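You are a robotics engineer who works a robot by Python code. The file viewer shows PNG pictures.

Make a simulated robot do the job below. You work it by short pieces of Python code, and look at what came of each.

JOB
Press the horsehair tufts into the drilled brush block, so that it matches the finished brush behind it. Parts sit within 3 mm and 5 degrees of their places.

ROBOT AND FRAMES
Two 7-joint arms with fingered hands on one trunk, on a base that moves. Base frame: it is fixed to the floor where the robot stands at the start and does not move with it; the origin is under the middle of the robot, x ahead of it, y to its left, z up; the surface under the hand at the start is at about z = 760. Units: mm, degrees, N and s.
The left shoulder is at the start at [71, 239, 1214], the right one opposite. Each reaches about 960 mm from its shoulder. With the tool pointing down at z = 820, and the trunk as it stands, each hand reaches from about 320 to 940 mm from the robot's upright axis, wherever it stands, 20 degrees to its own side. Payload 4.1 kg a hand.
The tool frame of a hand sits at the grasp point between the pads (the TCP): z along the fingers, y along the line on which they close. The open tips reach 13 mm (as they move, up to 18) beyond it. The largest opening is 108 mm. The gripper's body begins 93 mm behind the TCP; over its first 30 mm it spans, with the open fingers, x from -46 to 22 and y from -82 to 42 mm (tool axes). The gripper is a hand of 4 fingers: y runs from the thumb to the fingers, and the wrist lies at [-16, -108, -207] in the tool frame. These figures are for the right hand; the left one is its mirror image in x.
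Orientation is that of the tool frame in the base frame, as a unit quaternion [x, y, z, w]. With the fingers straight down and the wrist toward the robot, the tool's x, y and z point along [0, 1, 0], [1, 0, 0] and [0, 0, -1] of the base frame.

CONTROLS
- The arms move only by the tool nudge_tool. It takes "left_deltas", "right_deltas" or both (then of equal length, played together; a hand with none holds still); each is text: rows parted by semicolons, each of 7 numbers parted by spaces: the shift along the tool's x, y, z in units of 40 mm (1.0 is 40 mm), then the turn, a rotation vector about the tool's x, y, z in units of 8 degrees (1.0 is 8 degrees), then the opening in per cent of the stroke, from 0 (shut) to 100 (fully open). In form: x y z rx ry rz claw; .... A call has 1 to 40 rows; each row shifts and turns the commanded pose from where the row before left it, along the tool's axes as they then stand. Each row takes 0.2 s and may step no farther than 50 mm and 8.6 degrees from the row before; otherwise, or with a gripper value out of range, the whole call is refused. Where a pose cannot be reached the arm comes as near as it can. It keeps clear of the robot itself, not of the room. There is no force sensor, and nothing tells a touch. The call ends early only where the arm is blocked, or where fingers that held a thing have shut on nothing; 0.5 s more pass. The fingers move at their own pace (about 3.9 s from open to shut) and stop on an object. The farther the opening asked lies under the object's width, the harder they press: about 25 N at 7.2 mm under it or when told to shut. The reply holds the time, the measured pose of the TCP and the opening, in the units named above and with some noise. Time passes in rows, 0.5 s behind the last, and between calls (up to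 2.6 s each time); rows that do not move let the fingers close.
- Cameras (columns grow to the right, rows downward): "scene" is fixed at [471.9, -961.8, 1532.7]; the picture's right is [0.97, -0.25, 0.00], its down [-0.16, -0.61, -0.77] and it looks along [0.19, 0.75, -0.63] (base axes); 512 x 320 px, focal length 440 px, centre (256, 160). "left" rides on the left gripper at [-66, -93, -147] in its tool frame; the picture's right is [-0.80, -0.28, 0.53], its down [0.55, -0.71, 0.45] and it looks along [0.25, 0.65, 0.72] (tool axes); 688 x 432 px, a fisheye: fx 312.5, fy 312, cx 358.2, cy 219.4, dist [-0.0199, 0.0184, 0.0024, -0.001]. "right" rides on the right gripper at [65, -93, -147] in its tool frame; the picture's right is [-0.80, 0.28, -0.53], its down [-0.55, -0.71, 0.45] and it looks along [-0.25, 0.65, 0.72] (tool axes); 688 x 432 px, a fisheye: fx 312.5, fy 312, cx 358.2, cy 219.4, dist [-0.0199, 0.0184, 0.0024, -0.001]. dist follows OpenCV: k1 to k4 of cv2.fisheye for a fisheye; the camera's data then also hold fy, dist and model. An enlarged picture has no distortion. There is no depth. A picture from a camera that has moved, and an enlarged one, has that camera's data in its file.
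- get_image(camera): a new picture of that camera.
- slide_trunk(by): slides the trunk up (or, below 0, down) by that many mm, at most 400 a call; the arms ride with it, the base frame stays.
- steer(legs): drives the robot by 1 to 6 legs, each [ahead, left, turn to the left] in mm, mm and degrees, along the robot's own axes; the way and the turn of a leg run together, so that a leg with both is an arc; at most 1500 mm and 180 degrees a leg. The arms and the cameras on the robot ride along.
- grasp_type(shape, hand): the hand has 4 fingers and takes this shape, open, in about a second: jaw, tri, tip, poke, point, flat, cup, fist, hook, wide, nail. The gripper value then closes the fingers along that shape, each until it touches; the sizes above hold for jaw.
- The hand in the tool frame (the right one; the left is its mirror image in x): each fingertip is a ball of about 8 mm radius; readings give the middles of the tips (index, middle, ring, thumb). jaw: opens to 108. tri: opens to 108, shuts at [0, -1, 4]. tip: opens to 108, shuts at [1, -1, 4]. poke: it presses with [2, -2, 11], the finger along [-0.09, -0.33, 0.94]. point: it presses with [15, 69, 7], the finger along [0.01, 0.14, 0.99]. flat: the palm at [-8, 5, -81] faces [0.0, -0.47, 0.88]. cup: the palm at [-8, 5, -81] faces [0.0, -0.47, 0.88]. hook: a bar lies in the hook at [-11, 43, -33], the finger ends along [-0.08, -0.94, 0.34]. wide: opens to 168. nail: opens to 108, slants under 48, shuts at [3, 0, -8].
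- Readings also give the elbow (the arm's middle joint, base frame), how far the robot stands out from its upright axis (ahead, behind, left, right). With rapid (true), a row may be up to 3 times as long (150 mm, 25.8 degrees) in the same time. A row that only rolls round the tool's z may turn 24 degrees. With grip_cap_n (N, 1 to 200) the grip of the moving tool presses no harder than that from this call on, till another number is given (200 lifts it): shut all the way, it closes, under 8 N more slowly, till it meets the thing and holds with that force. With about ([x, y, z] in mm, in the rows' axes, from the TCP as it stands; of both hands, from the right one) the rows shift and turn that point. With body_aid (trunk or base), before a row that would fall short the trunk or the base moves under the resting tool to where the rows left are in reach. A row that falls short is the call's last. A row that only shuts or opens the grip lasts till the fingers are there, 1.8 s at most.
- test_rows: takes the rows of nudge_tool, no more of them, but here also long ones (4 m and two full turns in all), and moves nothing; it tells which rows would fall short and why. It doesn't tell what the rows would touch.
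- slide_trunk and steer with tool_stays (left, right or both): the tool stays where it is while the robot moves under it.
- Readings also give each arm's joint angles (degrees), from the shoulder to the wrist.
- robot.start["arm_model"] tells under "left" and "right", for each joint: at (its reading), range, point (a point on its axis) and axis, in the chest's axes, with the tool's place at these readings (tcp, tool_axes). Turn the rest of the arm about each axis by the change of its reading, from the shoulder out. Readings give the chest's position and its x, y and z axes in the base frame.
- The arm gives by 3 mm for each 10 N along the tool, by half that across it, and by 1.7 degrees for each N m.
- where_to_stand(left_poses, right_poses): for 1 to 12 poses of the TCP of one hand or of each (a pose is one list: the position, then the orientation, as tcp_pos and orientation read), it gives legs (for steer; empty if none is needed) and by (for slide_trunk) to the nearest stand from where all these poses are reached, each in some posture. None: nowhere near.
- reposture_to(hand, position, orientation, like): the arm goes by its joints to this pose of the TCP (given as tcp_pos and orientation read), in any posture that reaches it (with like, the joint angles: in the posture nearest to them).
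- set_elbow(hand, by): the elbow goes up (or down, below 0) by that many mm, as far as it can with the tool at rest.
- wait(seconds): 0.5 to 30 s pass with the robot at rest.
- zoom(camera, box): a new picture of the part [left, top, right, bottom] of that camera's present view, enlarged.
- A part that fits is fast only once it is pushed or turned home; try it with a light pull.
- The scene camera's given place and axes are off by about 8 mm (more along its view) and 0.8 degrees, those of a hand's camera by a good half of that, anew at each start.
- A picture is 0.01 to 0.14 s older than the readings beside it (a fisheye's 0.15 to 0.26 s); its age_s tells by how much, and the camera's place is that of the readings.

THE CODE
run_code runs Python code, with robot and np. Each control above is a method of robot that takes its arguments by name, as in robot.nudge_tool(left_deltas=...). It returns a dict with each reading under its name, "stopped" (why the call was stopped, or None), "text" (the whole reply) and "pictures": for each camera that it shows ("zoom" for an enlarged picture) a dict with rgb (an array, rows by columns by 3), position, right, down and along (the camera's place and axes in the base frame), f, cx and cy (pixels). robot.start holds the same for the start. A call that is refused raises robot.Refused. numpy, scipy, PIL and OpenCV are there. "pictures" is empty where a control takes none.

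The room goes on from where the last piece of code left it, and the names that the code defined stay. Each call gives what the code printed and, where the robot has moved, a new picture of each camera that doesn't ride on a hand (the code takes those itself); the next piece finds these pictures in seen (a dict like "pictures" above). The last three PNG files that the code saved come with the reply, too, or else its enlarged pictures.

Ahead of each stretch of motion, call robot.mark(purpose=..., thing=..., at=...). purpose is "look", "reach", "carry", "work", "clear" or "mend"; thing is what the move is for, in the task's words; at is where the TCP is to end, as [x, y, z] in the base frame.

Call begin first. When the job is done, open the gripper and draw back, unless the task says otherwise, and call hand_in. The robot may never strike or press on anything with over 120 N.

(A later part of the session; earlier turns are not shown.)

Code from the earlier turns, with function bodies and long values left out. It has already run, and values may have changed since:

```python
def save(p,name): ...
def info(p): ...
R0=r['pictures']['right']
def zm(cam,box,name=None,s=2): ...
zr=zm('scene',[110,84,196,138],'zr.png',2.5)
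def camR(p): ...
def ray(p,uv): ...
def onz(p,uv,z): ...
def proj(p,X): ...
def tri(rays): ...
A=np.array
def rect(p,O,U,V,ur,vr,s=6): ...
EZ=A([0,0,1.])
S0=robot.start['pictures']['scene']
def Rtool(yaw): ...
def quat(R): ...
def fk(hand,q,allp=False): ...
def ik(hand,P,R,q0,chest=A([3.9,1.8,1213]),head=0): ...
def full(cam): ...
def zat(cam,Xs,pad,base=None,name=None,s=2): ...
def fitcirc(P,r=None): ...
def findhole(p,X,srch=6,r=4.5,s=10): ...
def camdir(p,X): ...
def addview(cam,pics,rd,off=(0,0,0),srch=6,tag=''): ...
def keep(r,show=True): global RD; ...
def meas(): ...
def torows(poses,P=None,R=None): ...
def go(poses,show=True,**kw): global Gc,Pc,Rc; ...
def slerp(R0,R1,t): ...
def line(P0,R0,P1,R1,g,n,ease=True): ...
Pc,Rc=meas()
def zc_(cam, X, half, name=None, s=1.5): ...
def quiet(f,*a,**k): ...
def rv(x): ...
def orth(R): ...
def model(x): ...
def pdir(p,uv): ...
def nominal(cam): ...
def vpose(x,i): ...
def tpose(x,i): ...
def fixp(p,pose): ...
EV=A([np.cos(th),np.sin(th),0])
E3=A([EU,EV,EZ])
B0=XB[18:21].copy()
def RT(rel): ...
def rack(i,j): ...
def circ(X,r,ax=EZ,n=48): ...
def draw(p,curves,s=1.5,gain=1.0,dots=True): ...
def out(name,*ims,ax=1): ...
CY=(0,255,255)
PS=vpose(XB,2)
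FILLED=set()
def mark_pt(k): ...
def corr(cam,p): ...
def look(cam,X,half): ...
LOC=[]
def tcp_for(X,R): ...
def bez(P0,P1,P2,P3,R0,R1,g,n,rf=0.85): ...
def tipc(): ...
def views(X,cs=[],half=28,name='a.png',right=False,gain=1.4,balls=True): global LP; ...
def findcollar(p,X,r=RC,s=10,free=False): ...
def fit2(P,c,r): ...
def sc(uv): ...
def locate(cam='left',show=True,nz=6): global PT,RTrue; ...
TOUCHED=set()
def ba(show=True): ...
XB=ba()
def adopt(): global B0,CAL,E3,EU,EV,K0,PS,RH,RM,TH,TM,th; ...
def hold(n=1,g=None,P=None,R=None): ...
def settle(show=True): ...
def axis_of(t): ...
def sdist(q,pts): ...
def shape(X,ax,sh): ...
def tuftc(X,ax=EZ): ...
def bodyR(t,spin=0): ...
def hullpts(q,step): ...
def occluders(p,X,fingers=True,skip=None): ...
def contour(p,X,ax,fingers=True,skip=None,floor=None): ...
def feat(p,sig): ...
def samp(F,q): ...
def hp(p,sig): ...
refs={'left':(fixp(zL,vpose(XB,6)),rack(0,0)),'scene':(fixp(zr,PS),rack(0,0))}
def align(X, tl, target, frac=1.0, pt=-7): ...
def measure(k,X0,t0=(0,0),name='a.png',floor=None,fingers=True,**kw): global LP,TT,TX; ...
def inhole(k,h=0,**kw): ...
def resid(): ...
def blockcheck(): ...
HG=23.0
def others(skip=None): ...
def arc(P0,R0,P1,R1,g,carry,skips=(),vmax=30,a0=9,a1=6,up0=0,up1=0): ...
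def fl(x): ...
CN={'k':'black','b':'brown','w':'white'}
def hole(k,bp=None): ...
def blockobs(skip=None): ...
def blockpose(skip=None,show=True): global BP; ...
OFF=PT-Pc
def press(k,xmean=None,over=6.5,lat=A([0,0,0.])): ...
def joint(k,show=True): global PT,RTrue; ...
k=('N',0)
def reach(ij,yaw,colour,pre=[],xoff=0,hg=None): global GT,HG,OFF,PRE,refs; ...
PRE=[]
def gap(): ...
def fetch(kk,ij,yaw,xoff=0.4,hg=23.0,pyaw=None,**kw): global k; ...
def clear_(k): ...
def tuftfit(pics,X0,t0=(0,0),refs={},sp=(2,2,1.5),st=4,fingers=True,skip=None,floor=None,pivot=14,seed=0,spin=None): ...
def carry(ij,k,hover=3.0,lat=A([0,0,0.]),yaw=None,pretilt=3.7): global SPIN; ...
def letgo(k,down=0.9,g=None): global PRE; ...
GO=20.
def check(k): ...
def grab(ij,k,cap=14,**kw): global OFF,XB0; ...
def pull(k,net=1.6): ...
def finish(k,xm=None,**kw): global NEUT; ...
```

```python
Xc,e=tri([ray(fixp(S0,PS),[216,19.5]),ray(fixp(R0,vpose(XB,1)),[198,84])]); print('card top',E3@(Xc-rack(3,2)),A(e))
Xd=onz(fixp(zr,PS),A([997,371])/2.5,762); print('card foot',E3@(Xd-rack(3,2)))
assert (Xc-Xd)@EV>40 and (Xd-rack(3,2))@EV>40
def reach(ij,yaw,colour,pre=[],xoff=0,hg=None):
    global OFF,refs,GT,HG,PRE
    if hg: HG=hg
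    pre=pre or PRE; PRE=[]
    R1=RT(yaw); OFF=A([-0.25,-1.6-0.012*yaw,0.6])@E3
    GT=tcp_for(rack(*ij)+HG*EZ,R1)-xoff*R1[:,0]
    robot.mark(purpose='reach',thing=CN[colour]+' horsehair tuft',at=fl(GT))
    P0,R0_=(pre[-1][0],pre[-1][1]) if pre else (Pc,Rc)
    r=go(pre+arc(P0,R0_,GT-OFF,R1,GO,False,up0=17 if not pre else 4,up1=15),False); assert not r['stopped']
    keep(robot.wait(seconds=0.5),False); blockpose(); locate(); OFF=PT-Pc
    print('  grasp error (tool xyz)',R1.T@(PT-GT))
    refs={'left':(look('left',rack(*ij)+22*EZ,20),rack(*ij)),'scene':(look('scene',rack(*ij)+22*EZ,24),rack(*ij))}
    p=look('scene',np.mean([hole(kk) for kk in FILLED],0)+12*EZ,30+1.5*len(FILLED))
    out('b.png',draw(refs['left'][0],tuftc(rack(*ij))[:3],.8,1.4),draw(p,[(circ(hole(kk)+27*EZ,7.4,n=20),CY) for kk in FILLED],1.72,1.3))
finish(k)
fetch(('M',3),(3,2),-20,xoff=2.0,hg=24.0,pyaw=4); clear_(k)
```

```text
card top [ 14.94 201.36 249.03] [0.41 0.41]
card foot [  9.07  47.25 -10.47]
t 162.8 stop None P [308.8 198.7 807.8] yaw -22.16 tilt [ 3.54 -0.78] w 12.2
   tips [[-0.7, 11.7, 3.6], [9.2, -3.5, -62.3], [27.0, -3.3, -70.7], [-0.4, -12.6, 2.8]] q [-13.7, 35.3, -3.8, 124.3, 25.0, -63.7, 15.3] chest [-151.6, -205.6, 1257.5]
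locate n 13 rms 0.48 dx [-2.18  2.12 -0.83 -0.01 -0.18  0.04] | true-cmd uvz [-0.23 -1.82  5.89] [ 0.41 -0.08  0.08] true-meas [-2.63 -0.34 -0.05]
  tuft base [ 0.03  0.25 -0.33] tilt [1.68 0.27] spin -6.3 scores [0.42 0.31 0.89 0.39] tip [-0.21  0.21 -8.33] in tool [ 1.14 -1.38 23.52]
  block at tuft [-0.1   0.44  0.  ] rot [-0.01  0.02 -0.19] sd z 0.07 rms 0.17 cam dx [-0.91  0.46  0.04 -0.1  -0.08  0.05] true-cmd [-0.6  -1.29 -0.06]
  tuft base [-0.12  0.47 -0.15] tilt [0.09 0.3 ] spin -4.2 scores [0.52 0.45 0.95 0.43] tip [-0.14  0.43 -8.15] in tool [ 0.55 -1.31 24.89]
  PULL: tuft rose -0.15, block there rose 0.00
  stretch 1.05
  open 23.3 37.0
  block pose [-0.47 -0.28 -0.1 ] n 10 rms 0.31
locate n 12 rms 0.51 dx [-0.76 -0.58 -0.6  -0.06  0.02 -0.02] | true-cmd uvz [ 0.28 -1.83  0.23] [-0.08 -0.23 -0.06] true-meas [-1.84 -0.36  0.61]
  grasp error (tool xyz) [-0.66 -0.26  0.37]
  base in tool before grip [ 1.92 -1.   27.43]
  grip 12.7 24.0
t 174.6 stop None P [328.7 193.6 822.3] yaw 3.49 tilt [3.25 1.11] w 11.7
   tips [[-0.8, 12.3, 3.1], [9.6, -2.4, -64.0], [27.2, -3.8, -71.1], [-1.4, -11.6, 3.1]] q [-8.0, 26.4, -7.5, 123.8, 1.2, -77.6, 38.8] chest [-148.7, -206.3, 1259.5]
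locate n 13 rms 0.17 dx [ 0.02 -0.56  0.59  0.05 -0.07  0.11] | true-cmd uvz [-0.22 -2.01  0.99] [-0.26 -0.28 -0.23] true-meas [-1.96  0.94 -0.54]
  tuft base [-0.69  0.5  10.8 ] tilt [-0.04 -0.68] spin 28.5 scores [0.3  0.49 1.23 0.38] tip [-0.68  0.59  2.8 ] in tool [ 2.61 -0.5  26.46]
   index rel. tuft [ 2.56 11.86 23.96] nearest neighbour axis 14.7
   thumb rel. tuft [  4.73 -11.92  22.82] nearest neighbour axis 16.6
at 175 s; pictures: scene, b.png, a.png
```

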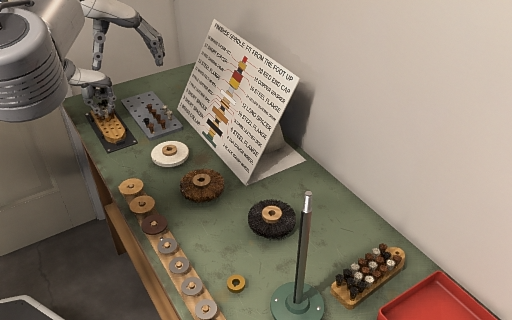

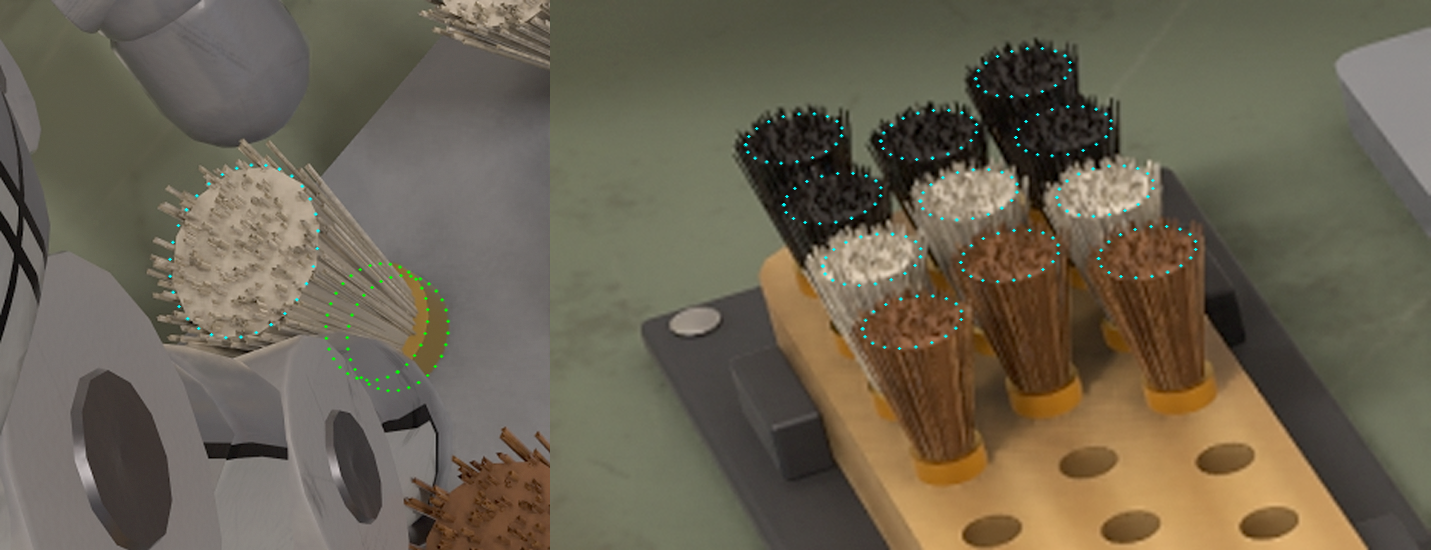

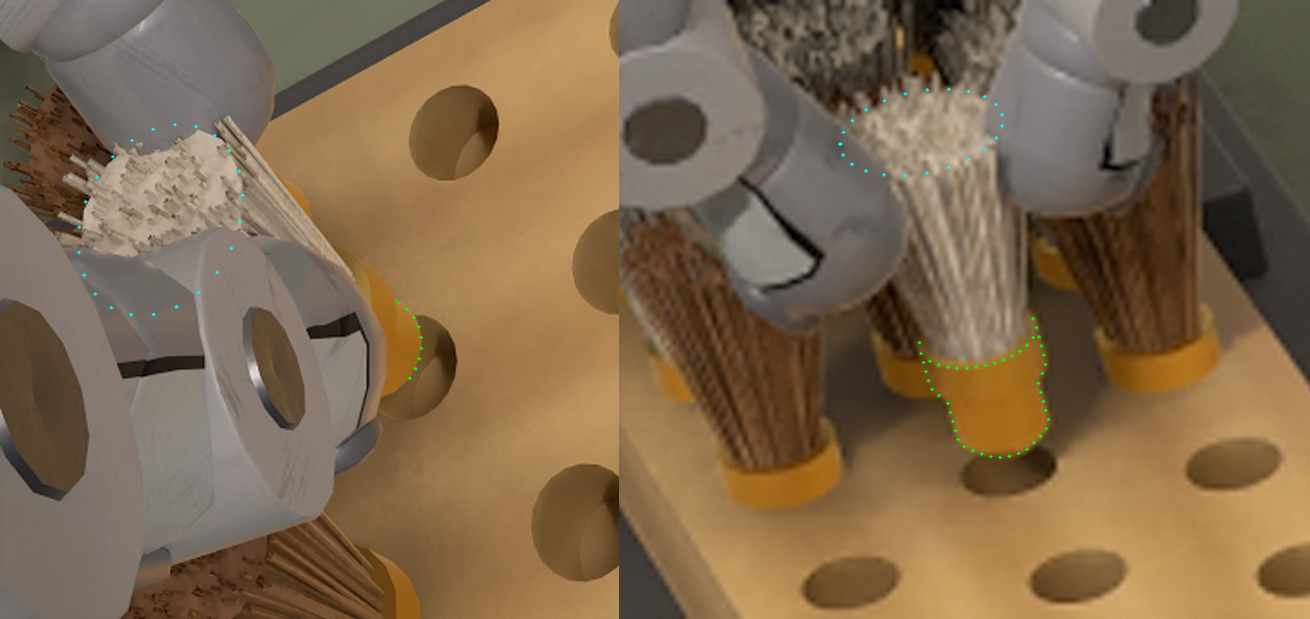

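```python
def finish(k,xm=None,**kw):
    global NEUT
    NEUT=(PT-Pc)[2]
    x=(RTrue.T@(TX-PT))[0]; xm=XB0[0] if xm is None else xm
    X,t=press(k,0.8*x+0.2*xm if x<xm else x,lat=A([-.5,-.25,0])@E3,**kw); h=(X-hole(k))[2]
    assert h<0.5 and np.hypot(*t)<3, 'not seated'
    check(k)
finish(k)
fetch(('F',4),(3,1),22)
```

```text
t 177.2 stop None P [331.1 192.9 810.4] yaw 3.49 tilt [2.94 1.05] w 12.6
   tips [[-0.8, 12.3, 3.1], [9.6, -2.4, -64.0], [27.2, -3.8, -71.1], [-0.9, -11.8, 1.5]] q [-8.1, 25.9, -8.0, 121.7, 0.5, -75.9, 38.7] chest [-151.1, -207.7, 1258.2]
locate n 14 rms 0.36 dx [-0.2   1.6   1.09  0.09 -0.07  0.06] | true-cmd uvz [ 0.75 -1.13  6.29] [ 0.21 -0.04 -0.28] true-meas [-2.18 -0.69 -0.63]
  tuft base [0.01 0.09 0.06] tilt [1.08 1.78] spin 28.4 scores [0.14 0.46 1.05 0.36] tip [-0.14 -0.16 -7.94] in tool [ 3.   -1.17 25.18]
  block at tuft [-0.16 -0.28  0.91] rot [ 0.22 -0.64 -0.09] sd z 0.07 rms 0.42 cam dx [-0.15  1.69 -1.05  0.04 -0.11  0.01] true-cmd [ 0.02 -1.39  0.57]
  tuft base [-0.16 -0.25  0.88] tilt [-0.69  0.66] spin 28.5 scores [0.59 0.46 1.07 0.35] tip [-0.06 -0.34 -7.12] in tool [ 2.27 -0.9  26.54]
  PULL: tuft rose 0.88, block there rose 0.91
  stretch 0.42
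  open 15.4 29.7
  block pose [-0.66 -0.52 -0.11] n 9 rms 0.56
locate n 8 rms 0.52 dx [-0.91  0.92 -0.37 -0.01 -0.01  0.09] | true-cmd uvz [ 0.39 -1.9   0.37] [-0.08 -0.23 -0.42] true-meas [-0.9   0.18  1.24]
  grasp error (tool xyz) [-0.58 -0.27  0.23]
  base in tool before grip [ 0.86 -0.66 26.57]
  grip 10.8 25.0
t 187.6 stop None P [350.4 191.  820.6] yaw 21.74 tilt [2.62 2.06] w 10.1
   tips [[-0.8, 11.7, 3.4], [8.5, -1.8, -64.3], [27.8, -4.1, -71.4], [0.3, -13.3, 3.4]] q [-1.9, 19.6, -9.1, 118.0, -12.5, -87.1, 51.3] chest [-150.1, -206.5, 1259.0]
locate n 15 rms 0.33 dx [-0.3   0.32 -0.15 -0.03 -0.08 -0.01] | true-cmd uvz [-1.04 -2.21  0.38] [-0.31 -0.34 -0.1 ] true-meas [-2.35 -1.13 -0.32]
  tuft base [-0.51 -0.64  9.79] tilt [-0.01 -0.01] spin 4.0 scores [0.72 0.41 1.14 0.3 ] tip [-0.51 -0.64  1.79] in tool [ 0.65 -1.07 25.96]
at 188 s; pictures: scene, b.png, a.png
```

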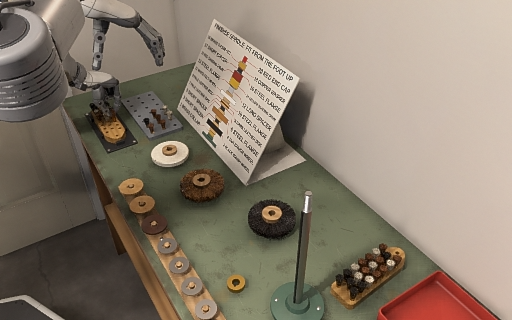

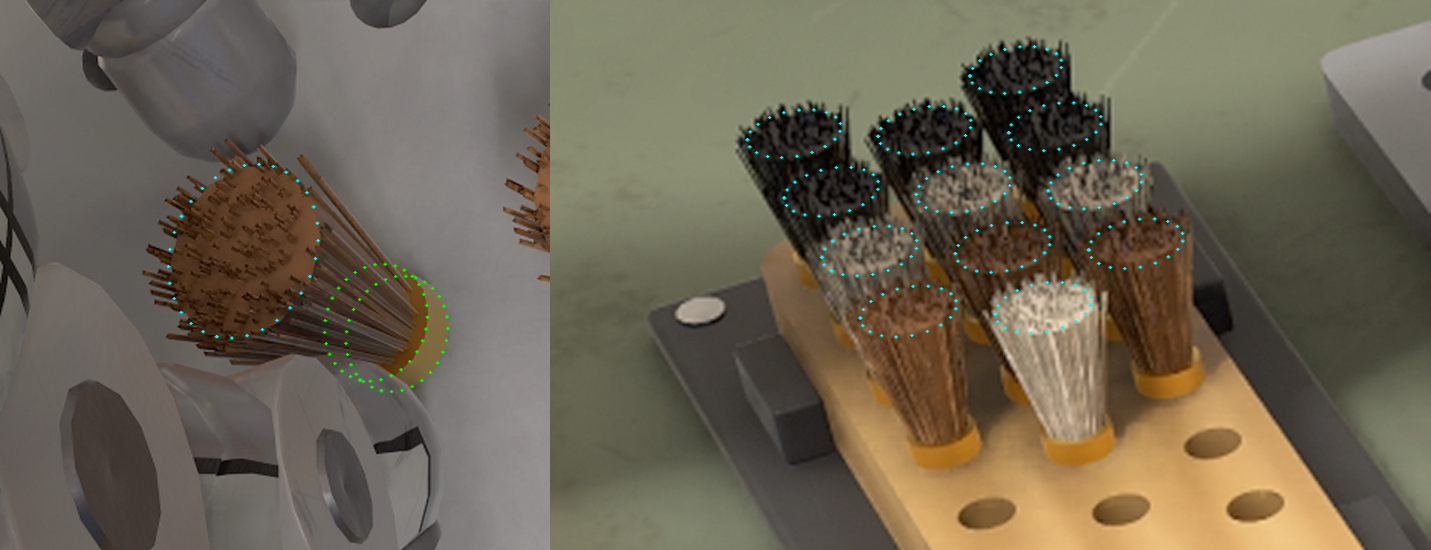

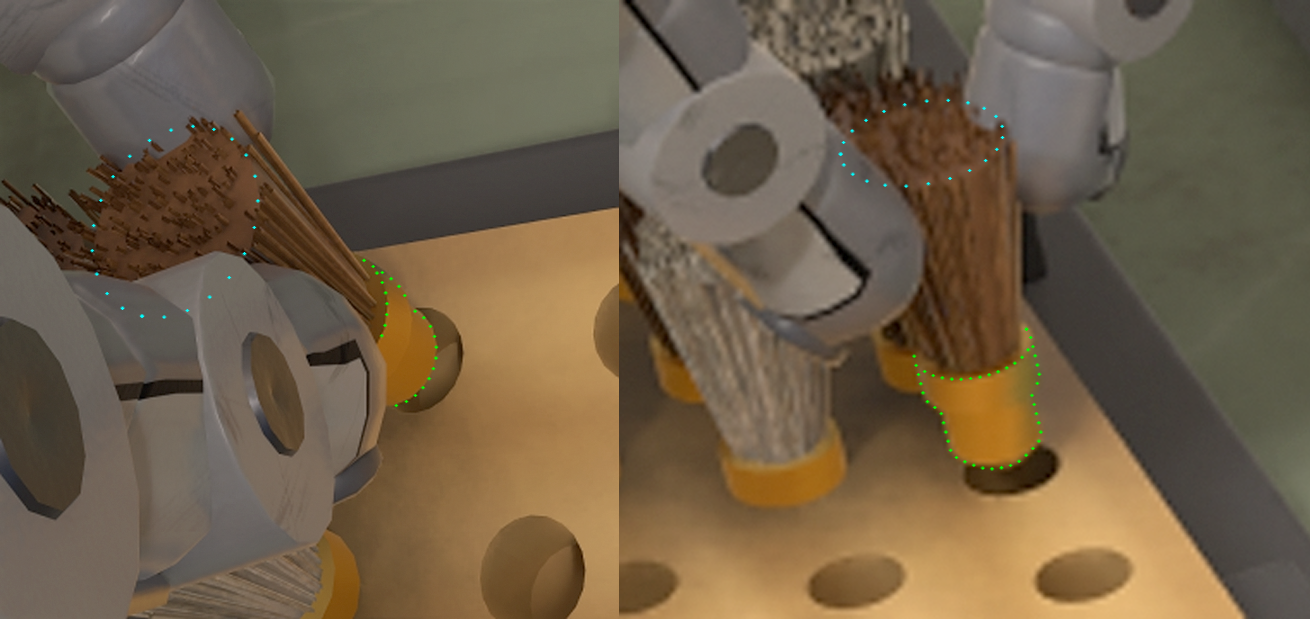

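```python
def grab(ij,k,cap=14,**kw):
    global OFF,XB0
    TOUCHED.add(ij); e=GT-PT; e[2]=0; pre=[]; et=Rc.T@e
    P0=Pc.copy()
    if abs(et[0])>0.7 or abs(et[1])>1.2: P0=Pc+e; pre=[(P0,Rc,GO)]
    XB0=RTrue.T@(rack(*ij)-(PT+P0-Pc)); print('  base in tool before grip',XB0); XB0=XB0+[-.2,-.3,-1.0]
    r=go(pre+[(P0,Rc,0)],False,grip_cap_n=cap); print('  grip',RD['left_width'],round(gap(),1)); assert not r['stopped'] and 20.5<gap()<28.5
    OFF=A([-.45,-1.85,0.85])@E3
    carry(ij,k,**kw)
def reach(ij,yaw,colour,pre=[],xoff=0,hg=None):
    global OFF,refs,GT,HG,PRE
    if hg: HG=hg
    pre=pre or PRE; PRE=[]
    R1=RT(yaw); OFF=A([0.15,-1.7-0.008*yaw,0.45])@E3
    GT=tcp_for(rack(*ij)+HG*EZ,R1)-xoff*R1[:,0]
    robot.mark(purpose='reach',thing=CN[colour]+' horsehair tuft',at=fl(GT))
    P0,R0_=(pre[-1][0],pre[-1][1]) if pre else (Pc,Rc)
    r=go(pre+arc(P0,R0_,GT-OFF,R1,GO,False,up0=17 if not pre else 4,up1=15),False); assert not r['stopped']
    keep(robot.wait(seconds=0.5),False); blockpose(); locate(); OFF=PT-Pc
    print('  grasp error (tool xyz)',R1.T@(PT-GT))
    refs={'left':(look('left',rack(*ij)+22*EZ,20),rack(*ij)),'scene':(look('scene',rack(*ij)+22*EZ,24),rack(*ij))}
    p=look('scene',np.mean([hole(kk) for kk in FILLED],0)+12*EZ,30+1.5*len(FILLED))
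    out('b.png',draw(refs['left'][0],tuftc(rack(*ij))[:3],.8,1.4),draw(p,[(circ(hole(kk)+27*EZ,7.4,n=20),CY) for kk in FILLED],1.72,1.3))
    assert len(LOC[-1]['obs'])>=3
finish(k,over=6.9)
fetch(('N',4),(4,1),-24)
```

```text
t 190.2 stop None P [351.4 190.7 808.5] yaw 21.64 tilt [2.87 2.06] w 11.1
   tips [[-0.7, 11.1, 4.1], [8.5, -1.8, -64.3], [27.8, -4.1, -71.4], [0.3, -13.3, 3.4]] q [-2.5, 19.1, -9.4, 116.2, -13.2, -84.6, 51.9] chest [-151.3, -206.6, 1258.4]
locate n 14 rms 1.81 dx [-1.52  1.55 -0.34 -0.19 -0.33 -0.18] | true-cmd uvz [ 0.24 -2.25  6.06] [ 0.31 -0.56 -0.3 ] true-meas [-1.65 -1.63  0.77]
  tuft base [-0.03  0.17 -0.1 ] tilt [ 1.74 -1.14] spin 4.4 scores [0.52 0.37 0.98 0.13] tip [-0.27  0.33 -8.1 ] in tool [ 1.42 -0.5  24.87]
  block at tuft [-0.21  0.62  0.99] rot [ 0.97 -0.26  0.33] sd z 0.07 rms 0.71 cam dx [-0.8   0.96 -0.49 -0.16 -0.25 -0.15] true-cmd [-0.37 -1.98  0.39]
  tuft base [-0.16  0.61  1.11] tilt [ 0.62 -2.14] spin 3.8 scores [0.63 0.46 1.06 0.17] tip [-0.25  0.91 -6.89] in tool [ 0.58 -0.78 25.64]
  PULL: tuft rose 1.11, block there rose 0.99
  stretch -0.01
  open 21.7 36.8
  block pose [-0.29  0.27 -0.04] n 8 rms 0.83
locate n 17 rms 0.70 dx [-1.23  0.1  -0.27  0.13  0.02  0.08] | true-cmd uvz [ 0.79 -1.29  0.52] [-0.1   0.05 -0.26] true-meas [-1.38 -0.42 -0.35]
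  grasp error (tool xyz) [-0.5   0.45 -0.07]
  base in tool before grip [ 0.69 -1.41 26.87]
  grip 12.8 25.4
t 201.4 stop None P [317.1 179.9 821.1] yaw -24.37 tilt [ 3.3  -0.43] w 12.6
   tips [[-1.3, 11.9, 4.3], [9.5, -2.6, -63.7], [27.1, -3.4, -71.1], [0.2, -13.5, 2.7]] q [-12.0, 36.7, -6.2, 126.6, 24.4, -65.8, 17.1] chest [-149.2, -205.5, 1258.8]
locate n 10 rms 0.58 dx [-2.27  0.28  0.24  0.05 -0.09  0.21] | true-cmd uvz [-0.19 -2.37  1.06] [-0.17 -0.04  0.03] true-meas [-1.7  -1.85  0.65]
  tuft base [ 0.96  0.15 11.73] tilt [0.5  0.12] spin -4.1 scores [0.71 0.47 0.98 0.32] tip [0.89 0.13 3.73] in tool [ 0.34 -1.08 25.49]
at 201 s; pictures: scene, b.png, a.png
```

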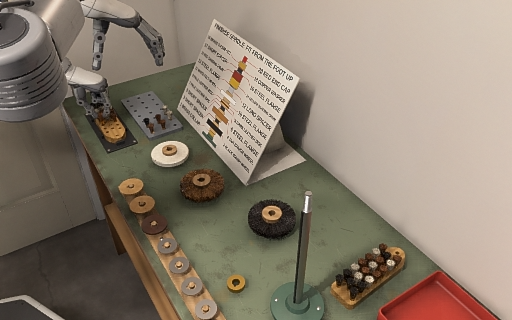

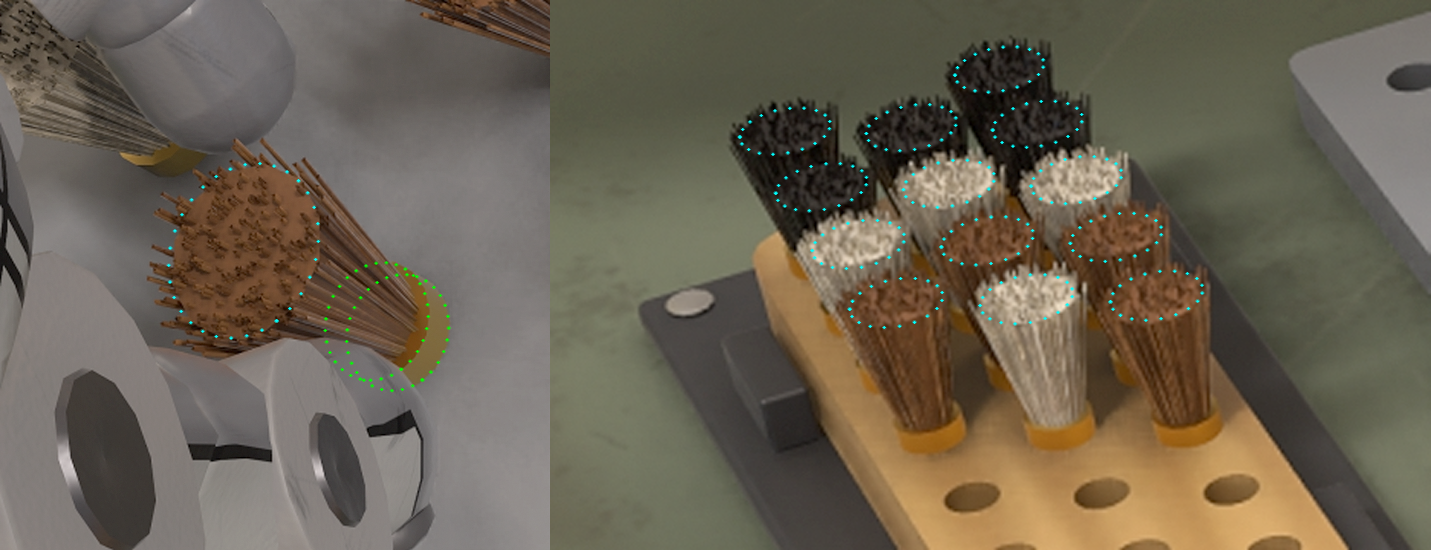

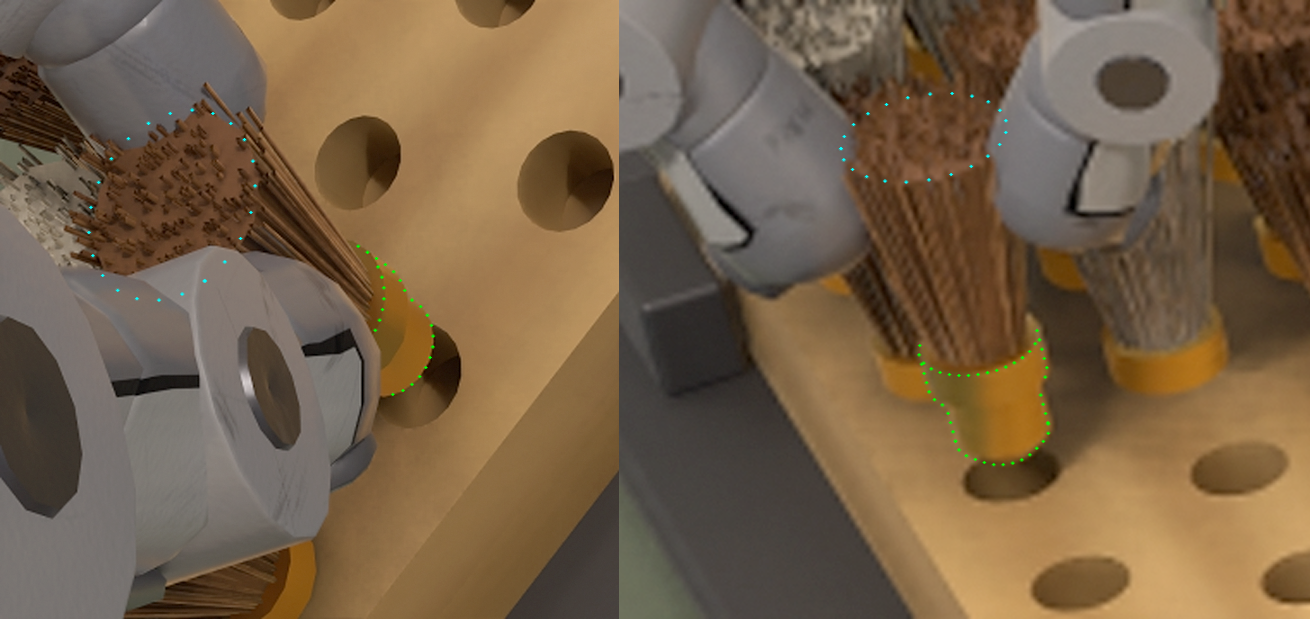

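```python
finish(k)
fetch(('M',4),(5,1),-23,xoff=1.7,hg=24.0,pyaw=3); clear_(k)
```

```text
t 204.1 stop None P [316.4 181.8 808.1] yaw -24.35 tilt [ 4.07 -1.13] w 12.9
   tips [[-1.3, 11.9, 4.3], [9.5, -2.6, -63.7], [27.1, -3.4, -71.1], [0.4, -12.8, 2.3]] q [-12.7, 36.0, -6.4, 124.5, 24.5, -62.7, 15.8] chest [-151.5, -207.2, 1258.2]
locate n 9 rms 0.68 dx [-2.   -0.04 -0.61  0.03 -0.15  0.05] | true-cmd uvz [ 0.18 -1.54  6.16] [ 0.12 -0.27 -0.1 ] true-meas [-0.97 -1.39  0.51]
  tuft base [-0.04  0.16 -0.21] tilt [0.08 1.28] spin -3.9 scores [0.63 0.52 0.9  0.24] tip [-0.05 -0.02 -8.21] in tool [ 0.14 -1.49 24.27]
  block at tuft [-0.29  0.11  0.47] rot [-0.29 -0.14 -0.19] sd z 0.08 rms 0.22 cam dx [ 0.44  1.04 -0.25 -0.05 -0.06  0.06] true-cmd [-0.38 -1.27  0.09]
  tuft base [-0.32  0.14  0.34] tilt [-0.51  1.01] spin -4.4 scores [0.66 0.5  0.98 0.26] tip [-0.25 -0.   -7.66] in tool [-0.02 -1.36 25.42]
  PULL: tuft rose 0.34, block there rose 0.47
  stretch 0.97
  open 23.2 36.5
  block pose [-0.46  0.26 -0.22] n 7 rms 0.26
locate n 6 rms 0.20 dx [-1.61  1.49  1.41 -0.01  0.01  0.04] | true-cmd uvz [ 0.68 -1.17  0.09] [-0.12 -0.36 -0.3 ] true-meas [-1.92 -0.62 -0.09]
  grasp error (tool xyz) [-0.35  0.52  0.36]
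  base in tool before grip [ 2.02 -1.55 27.42]
  grip 10.5 24.4
t 215.1 stop None P [338.  173.7 821.6] yaw 2.66 tilt [3.26 1.08] w 9.9
   tips [[-1.4, 11.0, 3.5], [8.9, -1.8, -63.2], [27.5, -4.8, -70.6], [-0.2, -13.4, 3.7]] q [-6.4, 25.7, -10.2, 123.5, -0.5, -78.7, 39.9] chest [-149.5, -205.9, 1259.6]
locate n 15 rms 0.27 dx [-0.69  1.13 -0.19 -0.14 -0.06 -0.  ] | true-cmd uvz [-0.34 -1.5   0.76] [-0.22 -0.26  0.01] true-meas [-2.38 -0.2   0.41]
  tuft base [ 0.21  0.4  10.99] tilt [ 0.33 -0.46] spin 29.7 scores [0.58 0.36 1.09 0.24] tip [0.17 0.47 2.99] in tool [ 2.15 -1.93 26.43]
   index rel. tuft [ 2.7  11.87 23.61] nearest neighbour axis 14.8
   thumb rel. tuft [  2.79 -12.51  22.12] nearest neighbour axis 14.6
at 215 s; pictures: scene, b.png, a.png
```

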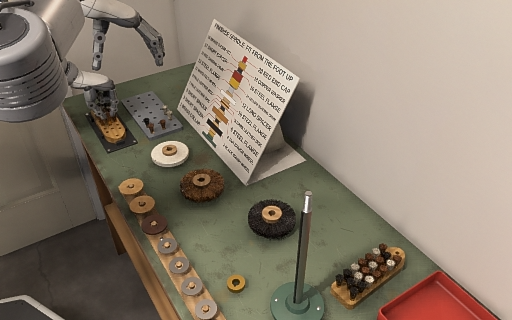

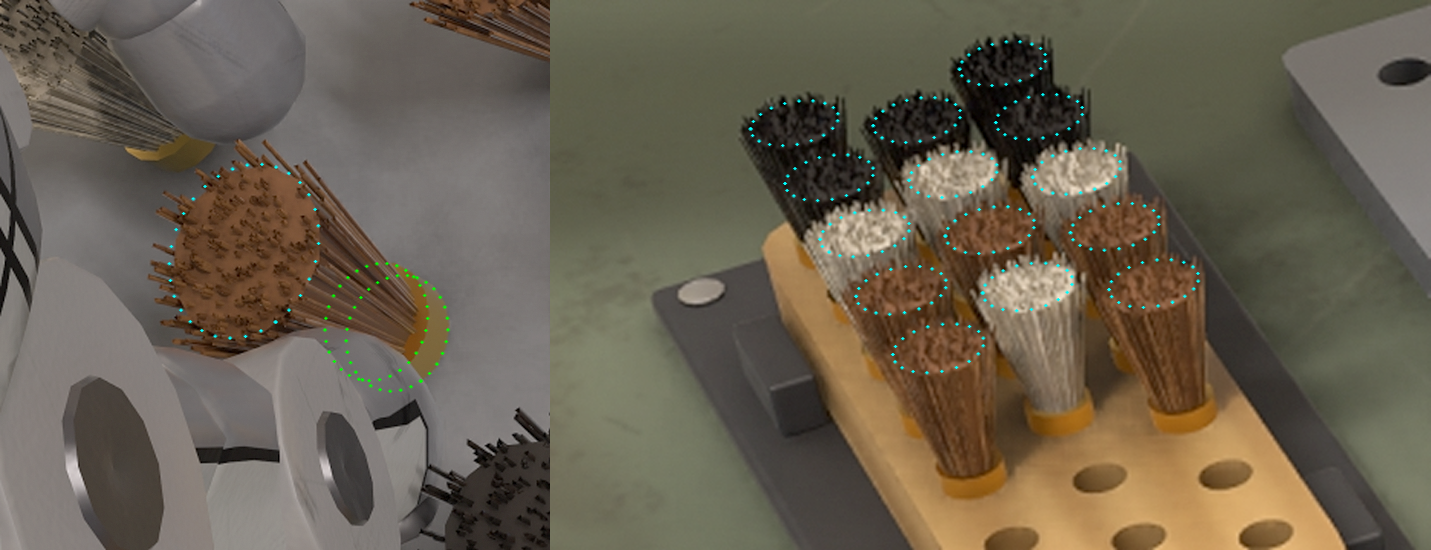

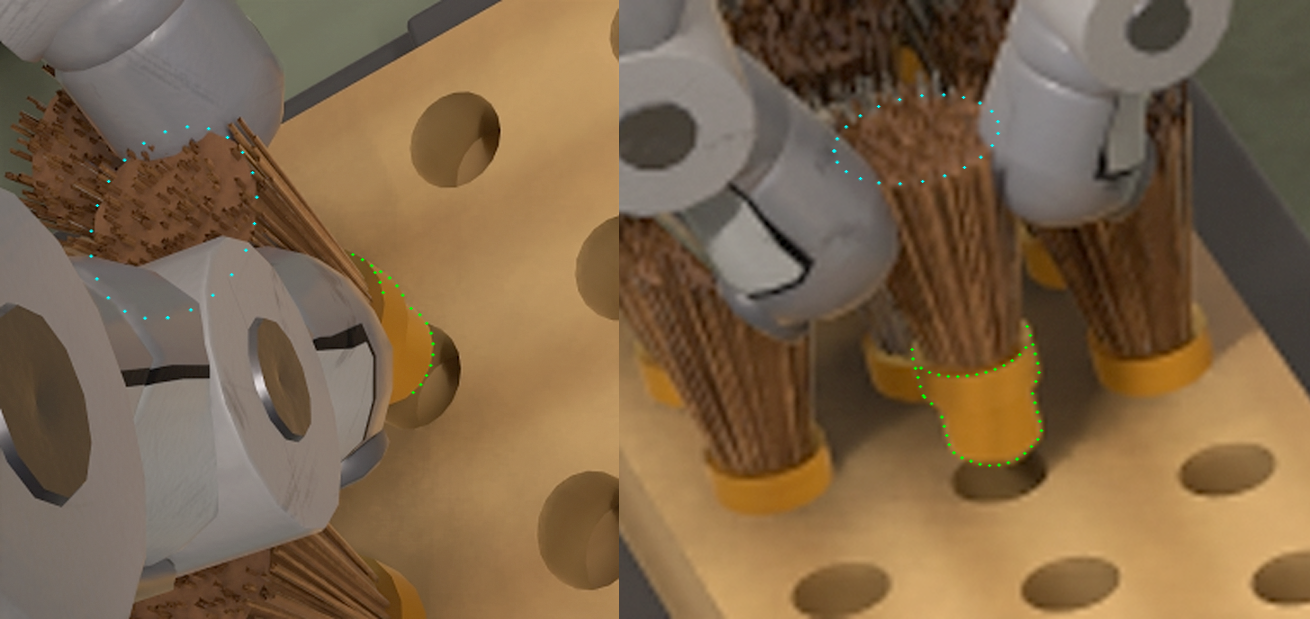

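```python
finish(k)
fetch(('F',5),(4,2),22,xoff=0.1)
```

```text
t 217.8 stop None P [338.6 174.1 808.7] yaw 2.82 tilt [3.04 0.96] w 11.0
   tips [[-1.4, 11.0, 3.5], [8.9, -1.8, -63.2], [27.5, -4.8, -70.6], [-0.2, -13.4, 3.7]] q [-6.8, 25.2, -10.4, 121.7, -0.9, -76.6, 39.9] chest [-150.1, -207.5, 1258.0]
locate n 15 rms 0.55 dx [-1.67  1.28 -0.01 -0.04 -0.11 -0.04] | true-cmd uvz [ 0.72 -1.12  6.07] [ 0.13 -0.05  0.02] true-meas [-1.98 -0.94  1.14]
  tuft base [ 0.08 -0.01  0.28] tilt [ 1.3  -0.59] spin 29.2 scores [0.28 0.42 1.   0.36] tip [-0.1   0.07 -7.72] in tool [ 2.53 -2.13 24.96]
  block at tuft [-0.14  0.03  0.46] rot [ 0.06 -0.32  0.07] sd z 0.06 rms 0.47 cam dx [-0.46  0.9  -0.57 -0.09 -0.1  -0.03] true-cmd [ 0.16 -1.49  0.14]
  tuft base [-0.12 -0.    0.52] tilt [-0.23 -0.45] spin 30.0 scores [0.5  0.33 0.98 0.24] tip [-0.09  0.06 -7.48] in tool [ 1.96 -1.86 26.47]
  PULL: tuft rose 0.52, block there rose 0.46
  stretch 0.62
  open 17.2 32.9
  block pose [-0.47  0.12 -0.27] n 6 rms 0.17
locate n 6 rms 0.37 dx [-0.66  0.53 -0.21  0.03 -0.03 -0.  ] | true-cmd uvz [ 0.38 -2.02  0.11] [ 0.07  0.05 -0.16] true-meas [-1.95 -1.3   0.64]
  grasp error (tool xyz) [-0.16 -0.22  0.34]
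  base in tool before grip [ 0.05 -0.82 26.46]
  grip 8.8 23.2
t 229.1 stop None P [357.2 170.7 820. ] yaw 21.63 tilt [2.51 2.11] w 7.4
   tips [[-1.0, 10.2, 4.9], [10.4, -2.5, -63.9], [26.8, -4.5, -70.3], [-0.5, -14.8, 3.6]] q [-0.5, 18.9, -11.8, 117.5, -14.2, -88.5, 53.1] chest [-150.3, -206.4, 1259.1]
locate n 16 rms 0.29 dx [ 0.14 -0.33 -0.49  0.03 -0.02 -0.02] | true-cmd uvz [-0.54 -1.99  0.68] [-0.28 -0.14 -0.13] true-meas [-2.42 -0.56  0.92]
  tuft base [ 0.59 -1.21 10.52] tilt [ 0.86 -0.81] spin 1.4 scores [0.69 0.5  1.16 0.31] tip [ 0.47 -1.1   2.52] in tool [ 0.   -2.38 25.8 ]
at 229 s; pictures: scene, b.png, a.png
```

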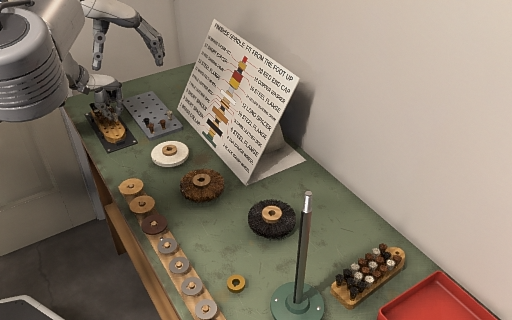

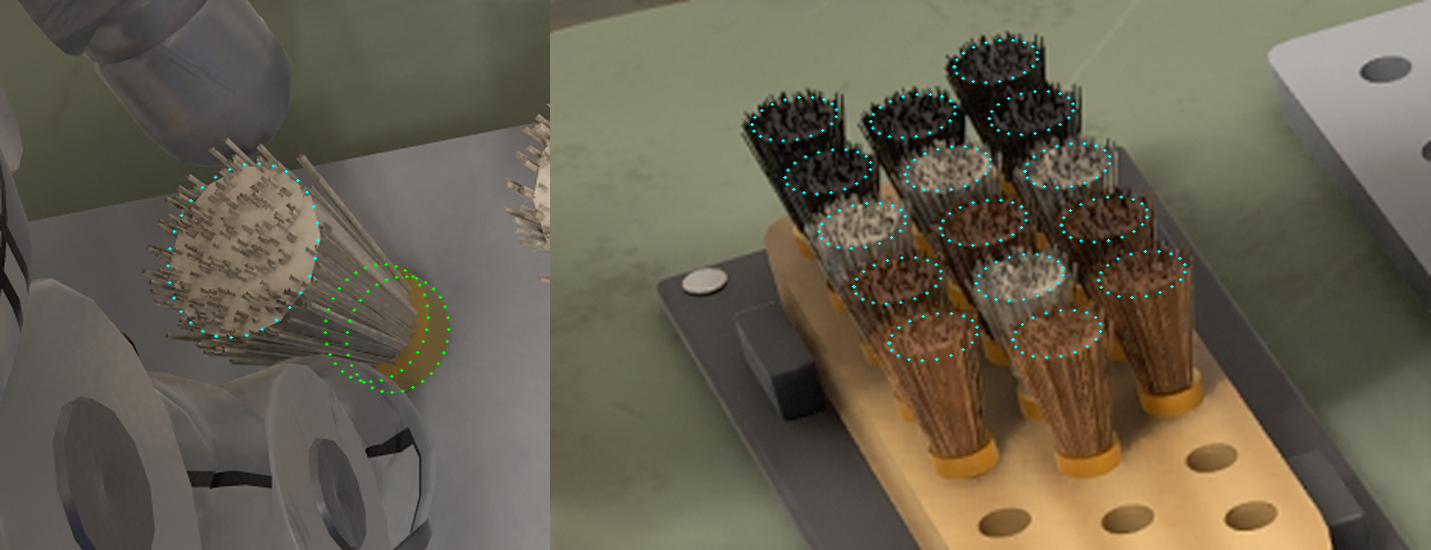

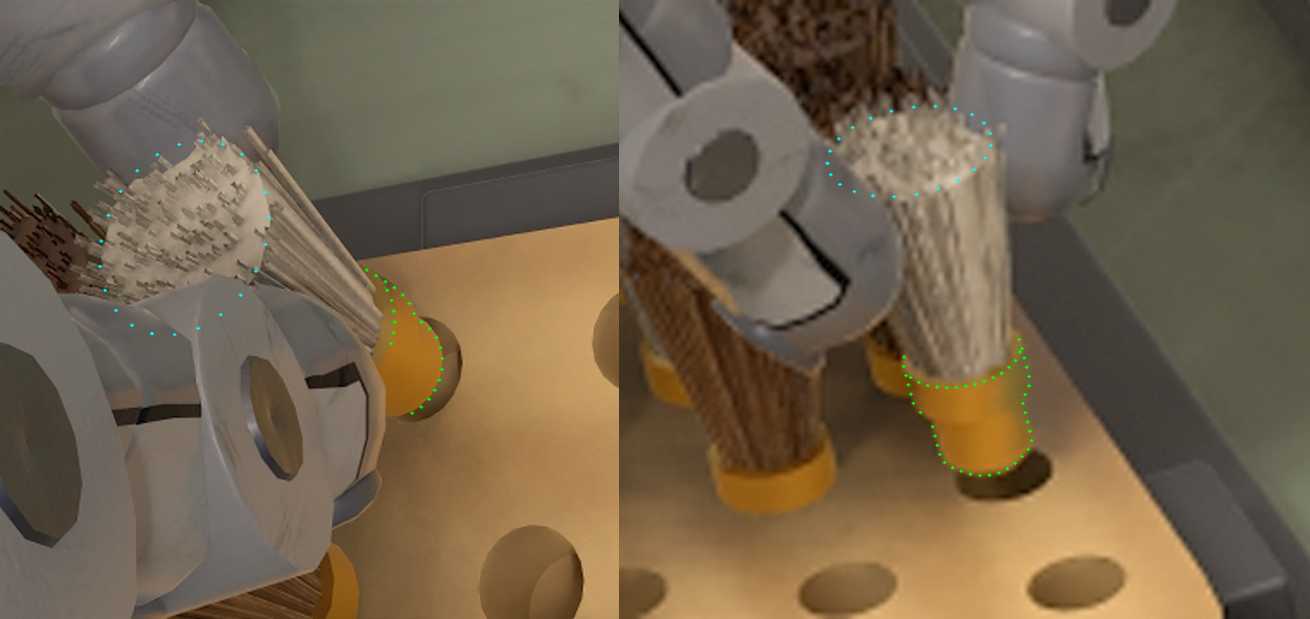

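```python
finish(k)
fetch(('N',5),(5,2),-22,xoff=0.1)
```

```text
t 231.8 stop None P [359.3 173.8 814.3] yaw 21.66 tilt [2.84 1.19] w 11.2
   tips [[-3.6, 10.0, 4.8], [10.5, -3.2, -62.8], [26.8, -4.5, -70.3], [-0.4, -13.3, 2.0]] q [-0.6, 18.7, -11.0, 116.0, -13.2, -86.6, 53.2] chest [-151.7, -208.1, 1258.6]
locate n 11 rms 0.41 dx [-0.65 -0.1   0.05 -0.05 -0.07  0.02] | true-cmd uvz [ 0.39 -0.47 11.24] [ 0.48 -0.24 -0.15] true-meas [-0.64 -0.65  0.15]
  tuft base [0.05 0.49 0.61] tilt [1.88 1.49] spin 15.5 scores [0.31 0.12 0.56 0.1 ] tip [-0.21  0.28 -7.38] in tool [ 0.86 -3.44 29.17]
Traceback (most recent call last):
  File "code65", line 2, in <module>
    finish(k)
    ~~~~~~^^^
  File "code61", line 7, in finish
    assert h<0.5 and np.hypot(*t)<3, 'not seated'
           ^^^^^^^^^^^^^^^^^^^^^^^^
AssertionError: not seated
at 232 s; pictures: scene, a.png
```

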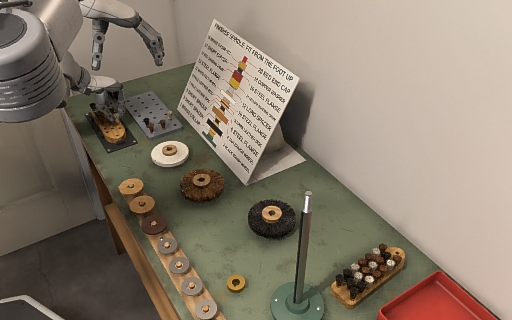

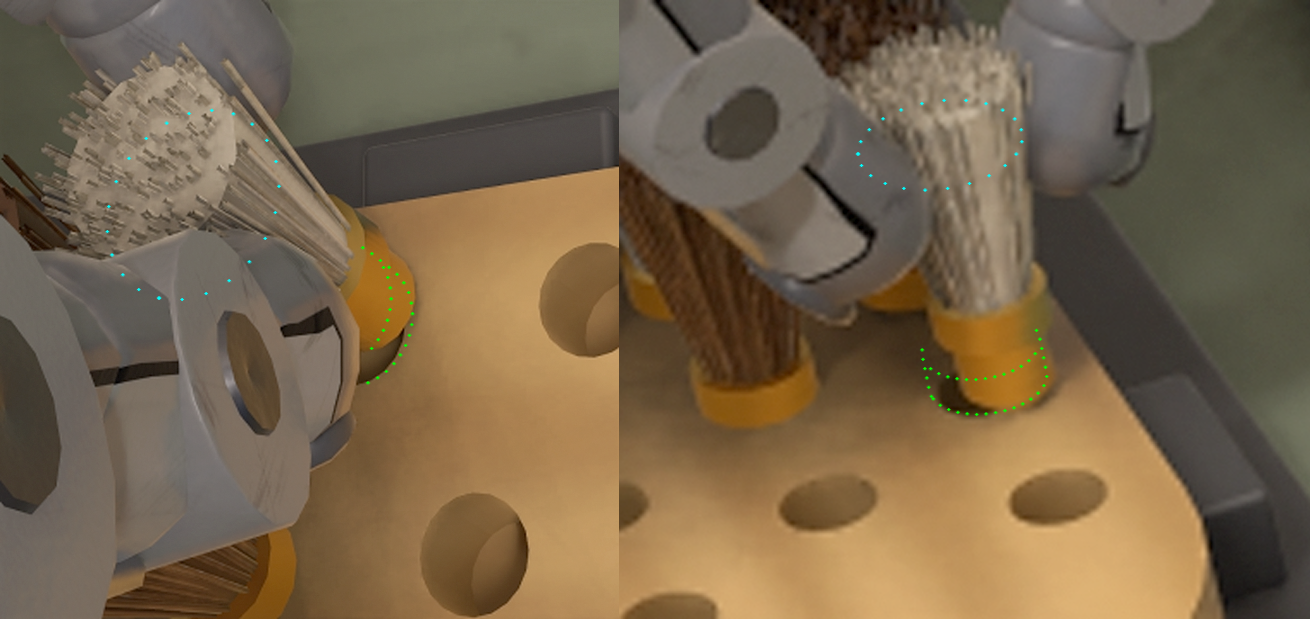

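```python
measure(k,hole(k)+7.8*EZ+2.4*EV,name=None)
robot.mark(purpose='mend',thing='white horsehair tuft',at=fl(PT+4*EZ))
d=-1.0*EV
go([(Pc+6*EZ,Rc,0),(Pc+12*EZ,Rc,0),(Pc+15*EZ+d,Rc,0)],False); settle()
measure(k,PT+RTrue@A([-.5,-1.2,24]));
```

```text
tuft base [1.74 1.99 7.55] tilt [-0.53 -0.14] spin -6.5 scores [0.85 0.51 1.17 0.22] tip [ 1.82  2.01 -0.45] in tool [-1.37 -2.32 22.32]
t 233.4 stop None P [357.3 172.8 820. ] yaw 21.65 tilt [2.33 1.18] w 9.2
   tips [[-3.6, 10.0, 4.8], [10.5, -3.2, -62.8], [26.8, -4.5, -70.3], [0.0, -14.6, 2.9]] q [-0.6, 18.6, -10.9, 117.4, -12.9, -88.4, 52.6] chest [-149.3, -206.1, 1258.0]
locate n 12 rms 0.37 dx [-0.9   0.27 -0.53 -0.04  0.02  0.04] | true-cmd uvz [-0.48 -2.02  0.85] [-0.08 -0.21 -0.11] true-meas [-1.86 -0.99 -0.95]
  tuft base [ 1.24 -0.82 10.02] tilt [-1.27 -0.01] spin -7.0 scores [0.87 0.48 1.15 0.19] tip [ 1.42 -0.81  2.03] in tool [-1.68 -2.59 24.45]
at 233 s; pictures: scene, a.png
```

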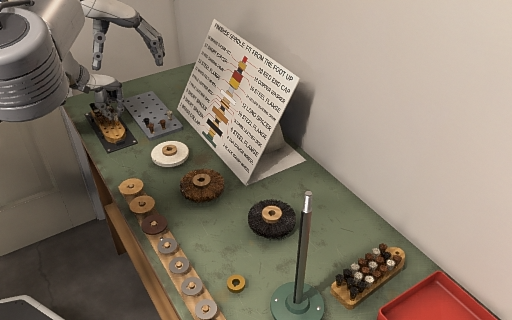

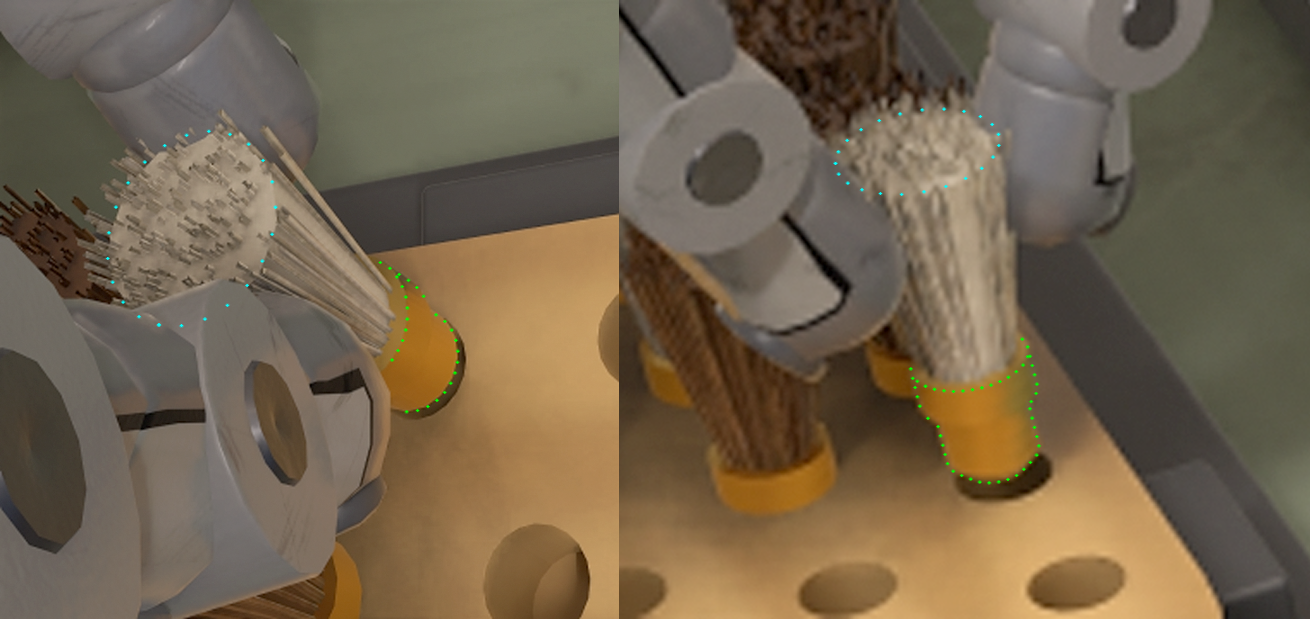

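```python
def enter(k,xmean=None):
    global TSEAT,NEUT
    NEUT=(PT-Pc)[2]; X=TX.copy()
    if xmean is not None: X=X+RTrue[:,0]*(xmean-(RTrue.T@(TX-PT))[0])
    T,R1=align(X,TT,hole(k)); h0=(TX-hole(k))[2]; TSEAT=T
    r=go([(T+h*EZ,R1,0) for h in (min(h0-.4,9.8),8.6,7.2,5.3)],False); assert not r['stopped']
    settle(); return measure(k,hole(k)+6.3*EZ,floor=B0[2]-.5,sp=(1,1,1.2),pivot=-6,st=2.5)
enter(k,-1.2);
```

```text
t 235.3 stop None P [358.9 173.  816. ] yaw 21.47 tilt [2.01 2.09] w 10.0
   tips [[-3.6, 10.0, 4.8], [10.5, -3.2, -62.8], [26.8, -4.5, -70.3], [0.1, -14.4, 3.8]] q [-0.5, 18.6, -11.5, 116.5, -14.1, -88.0, 52.7] chest [-149.4, -206.2, 1258.0]
locate n 11 rms 0.33 dx [-2.11  0.89  1.31 -0.03 -0.03 -0.03] | true-cmd uvz [-0.17 -2.28  2.03] [-0.03 -0.37 -0.14] true-meas [-2.09 -1.84 -0.46]
  tuft base [0.05 0.1  6.45] tilt [1.26 0.24] spin -6.3 scores [0.88 0.5  1.12 0.25] tip [-0.12  0.07 -1.55] in tool [-1.02 -2.15 24.5 ]
at 235 s; pictures: scene, a.png
```

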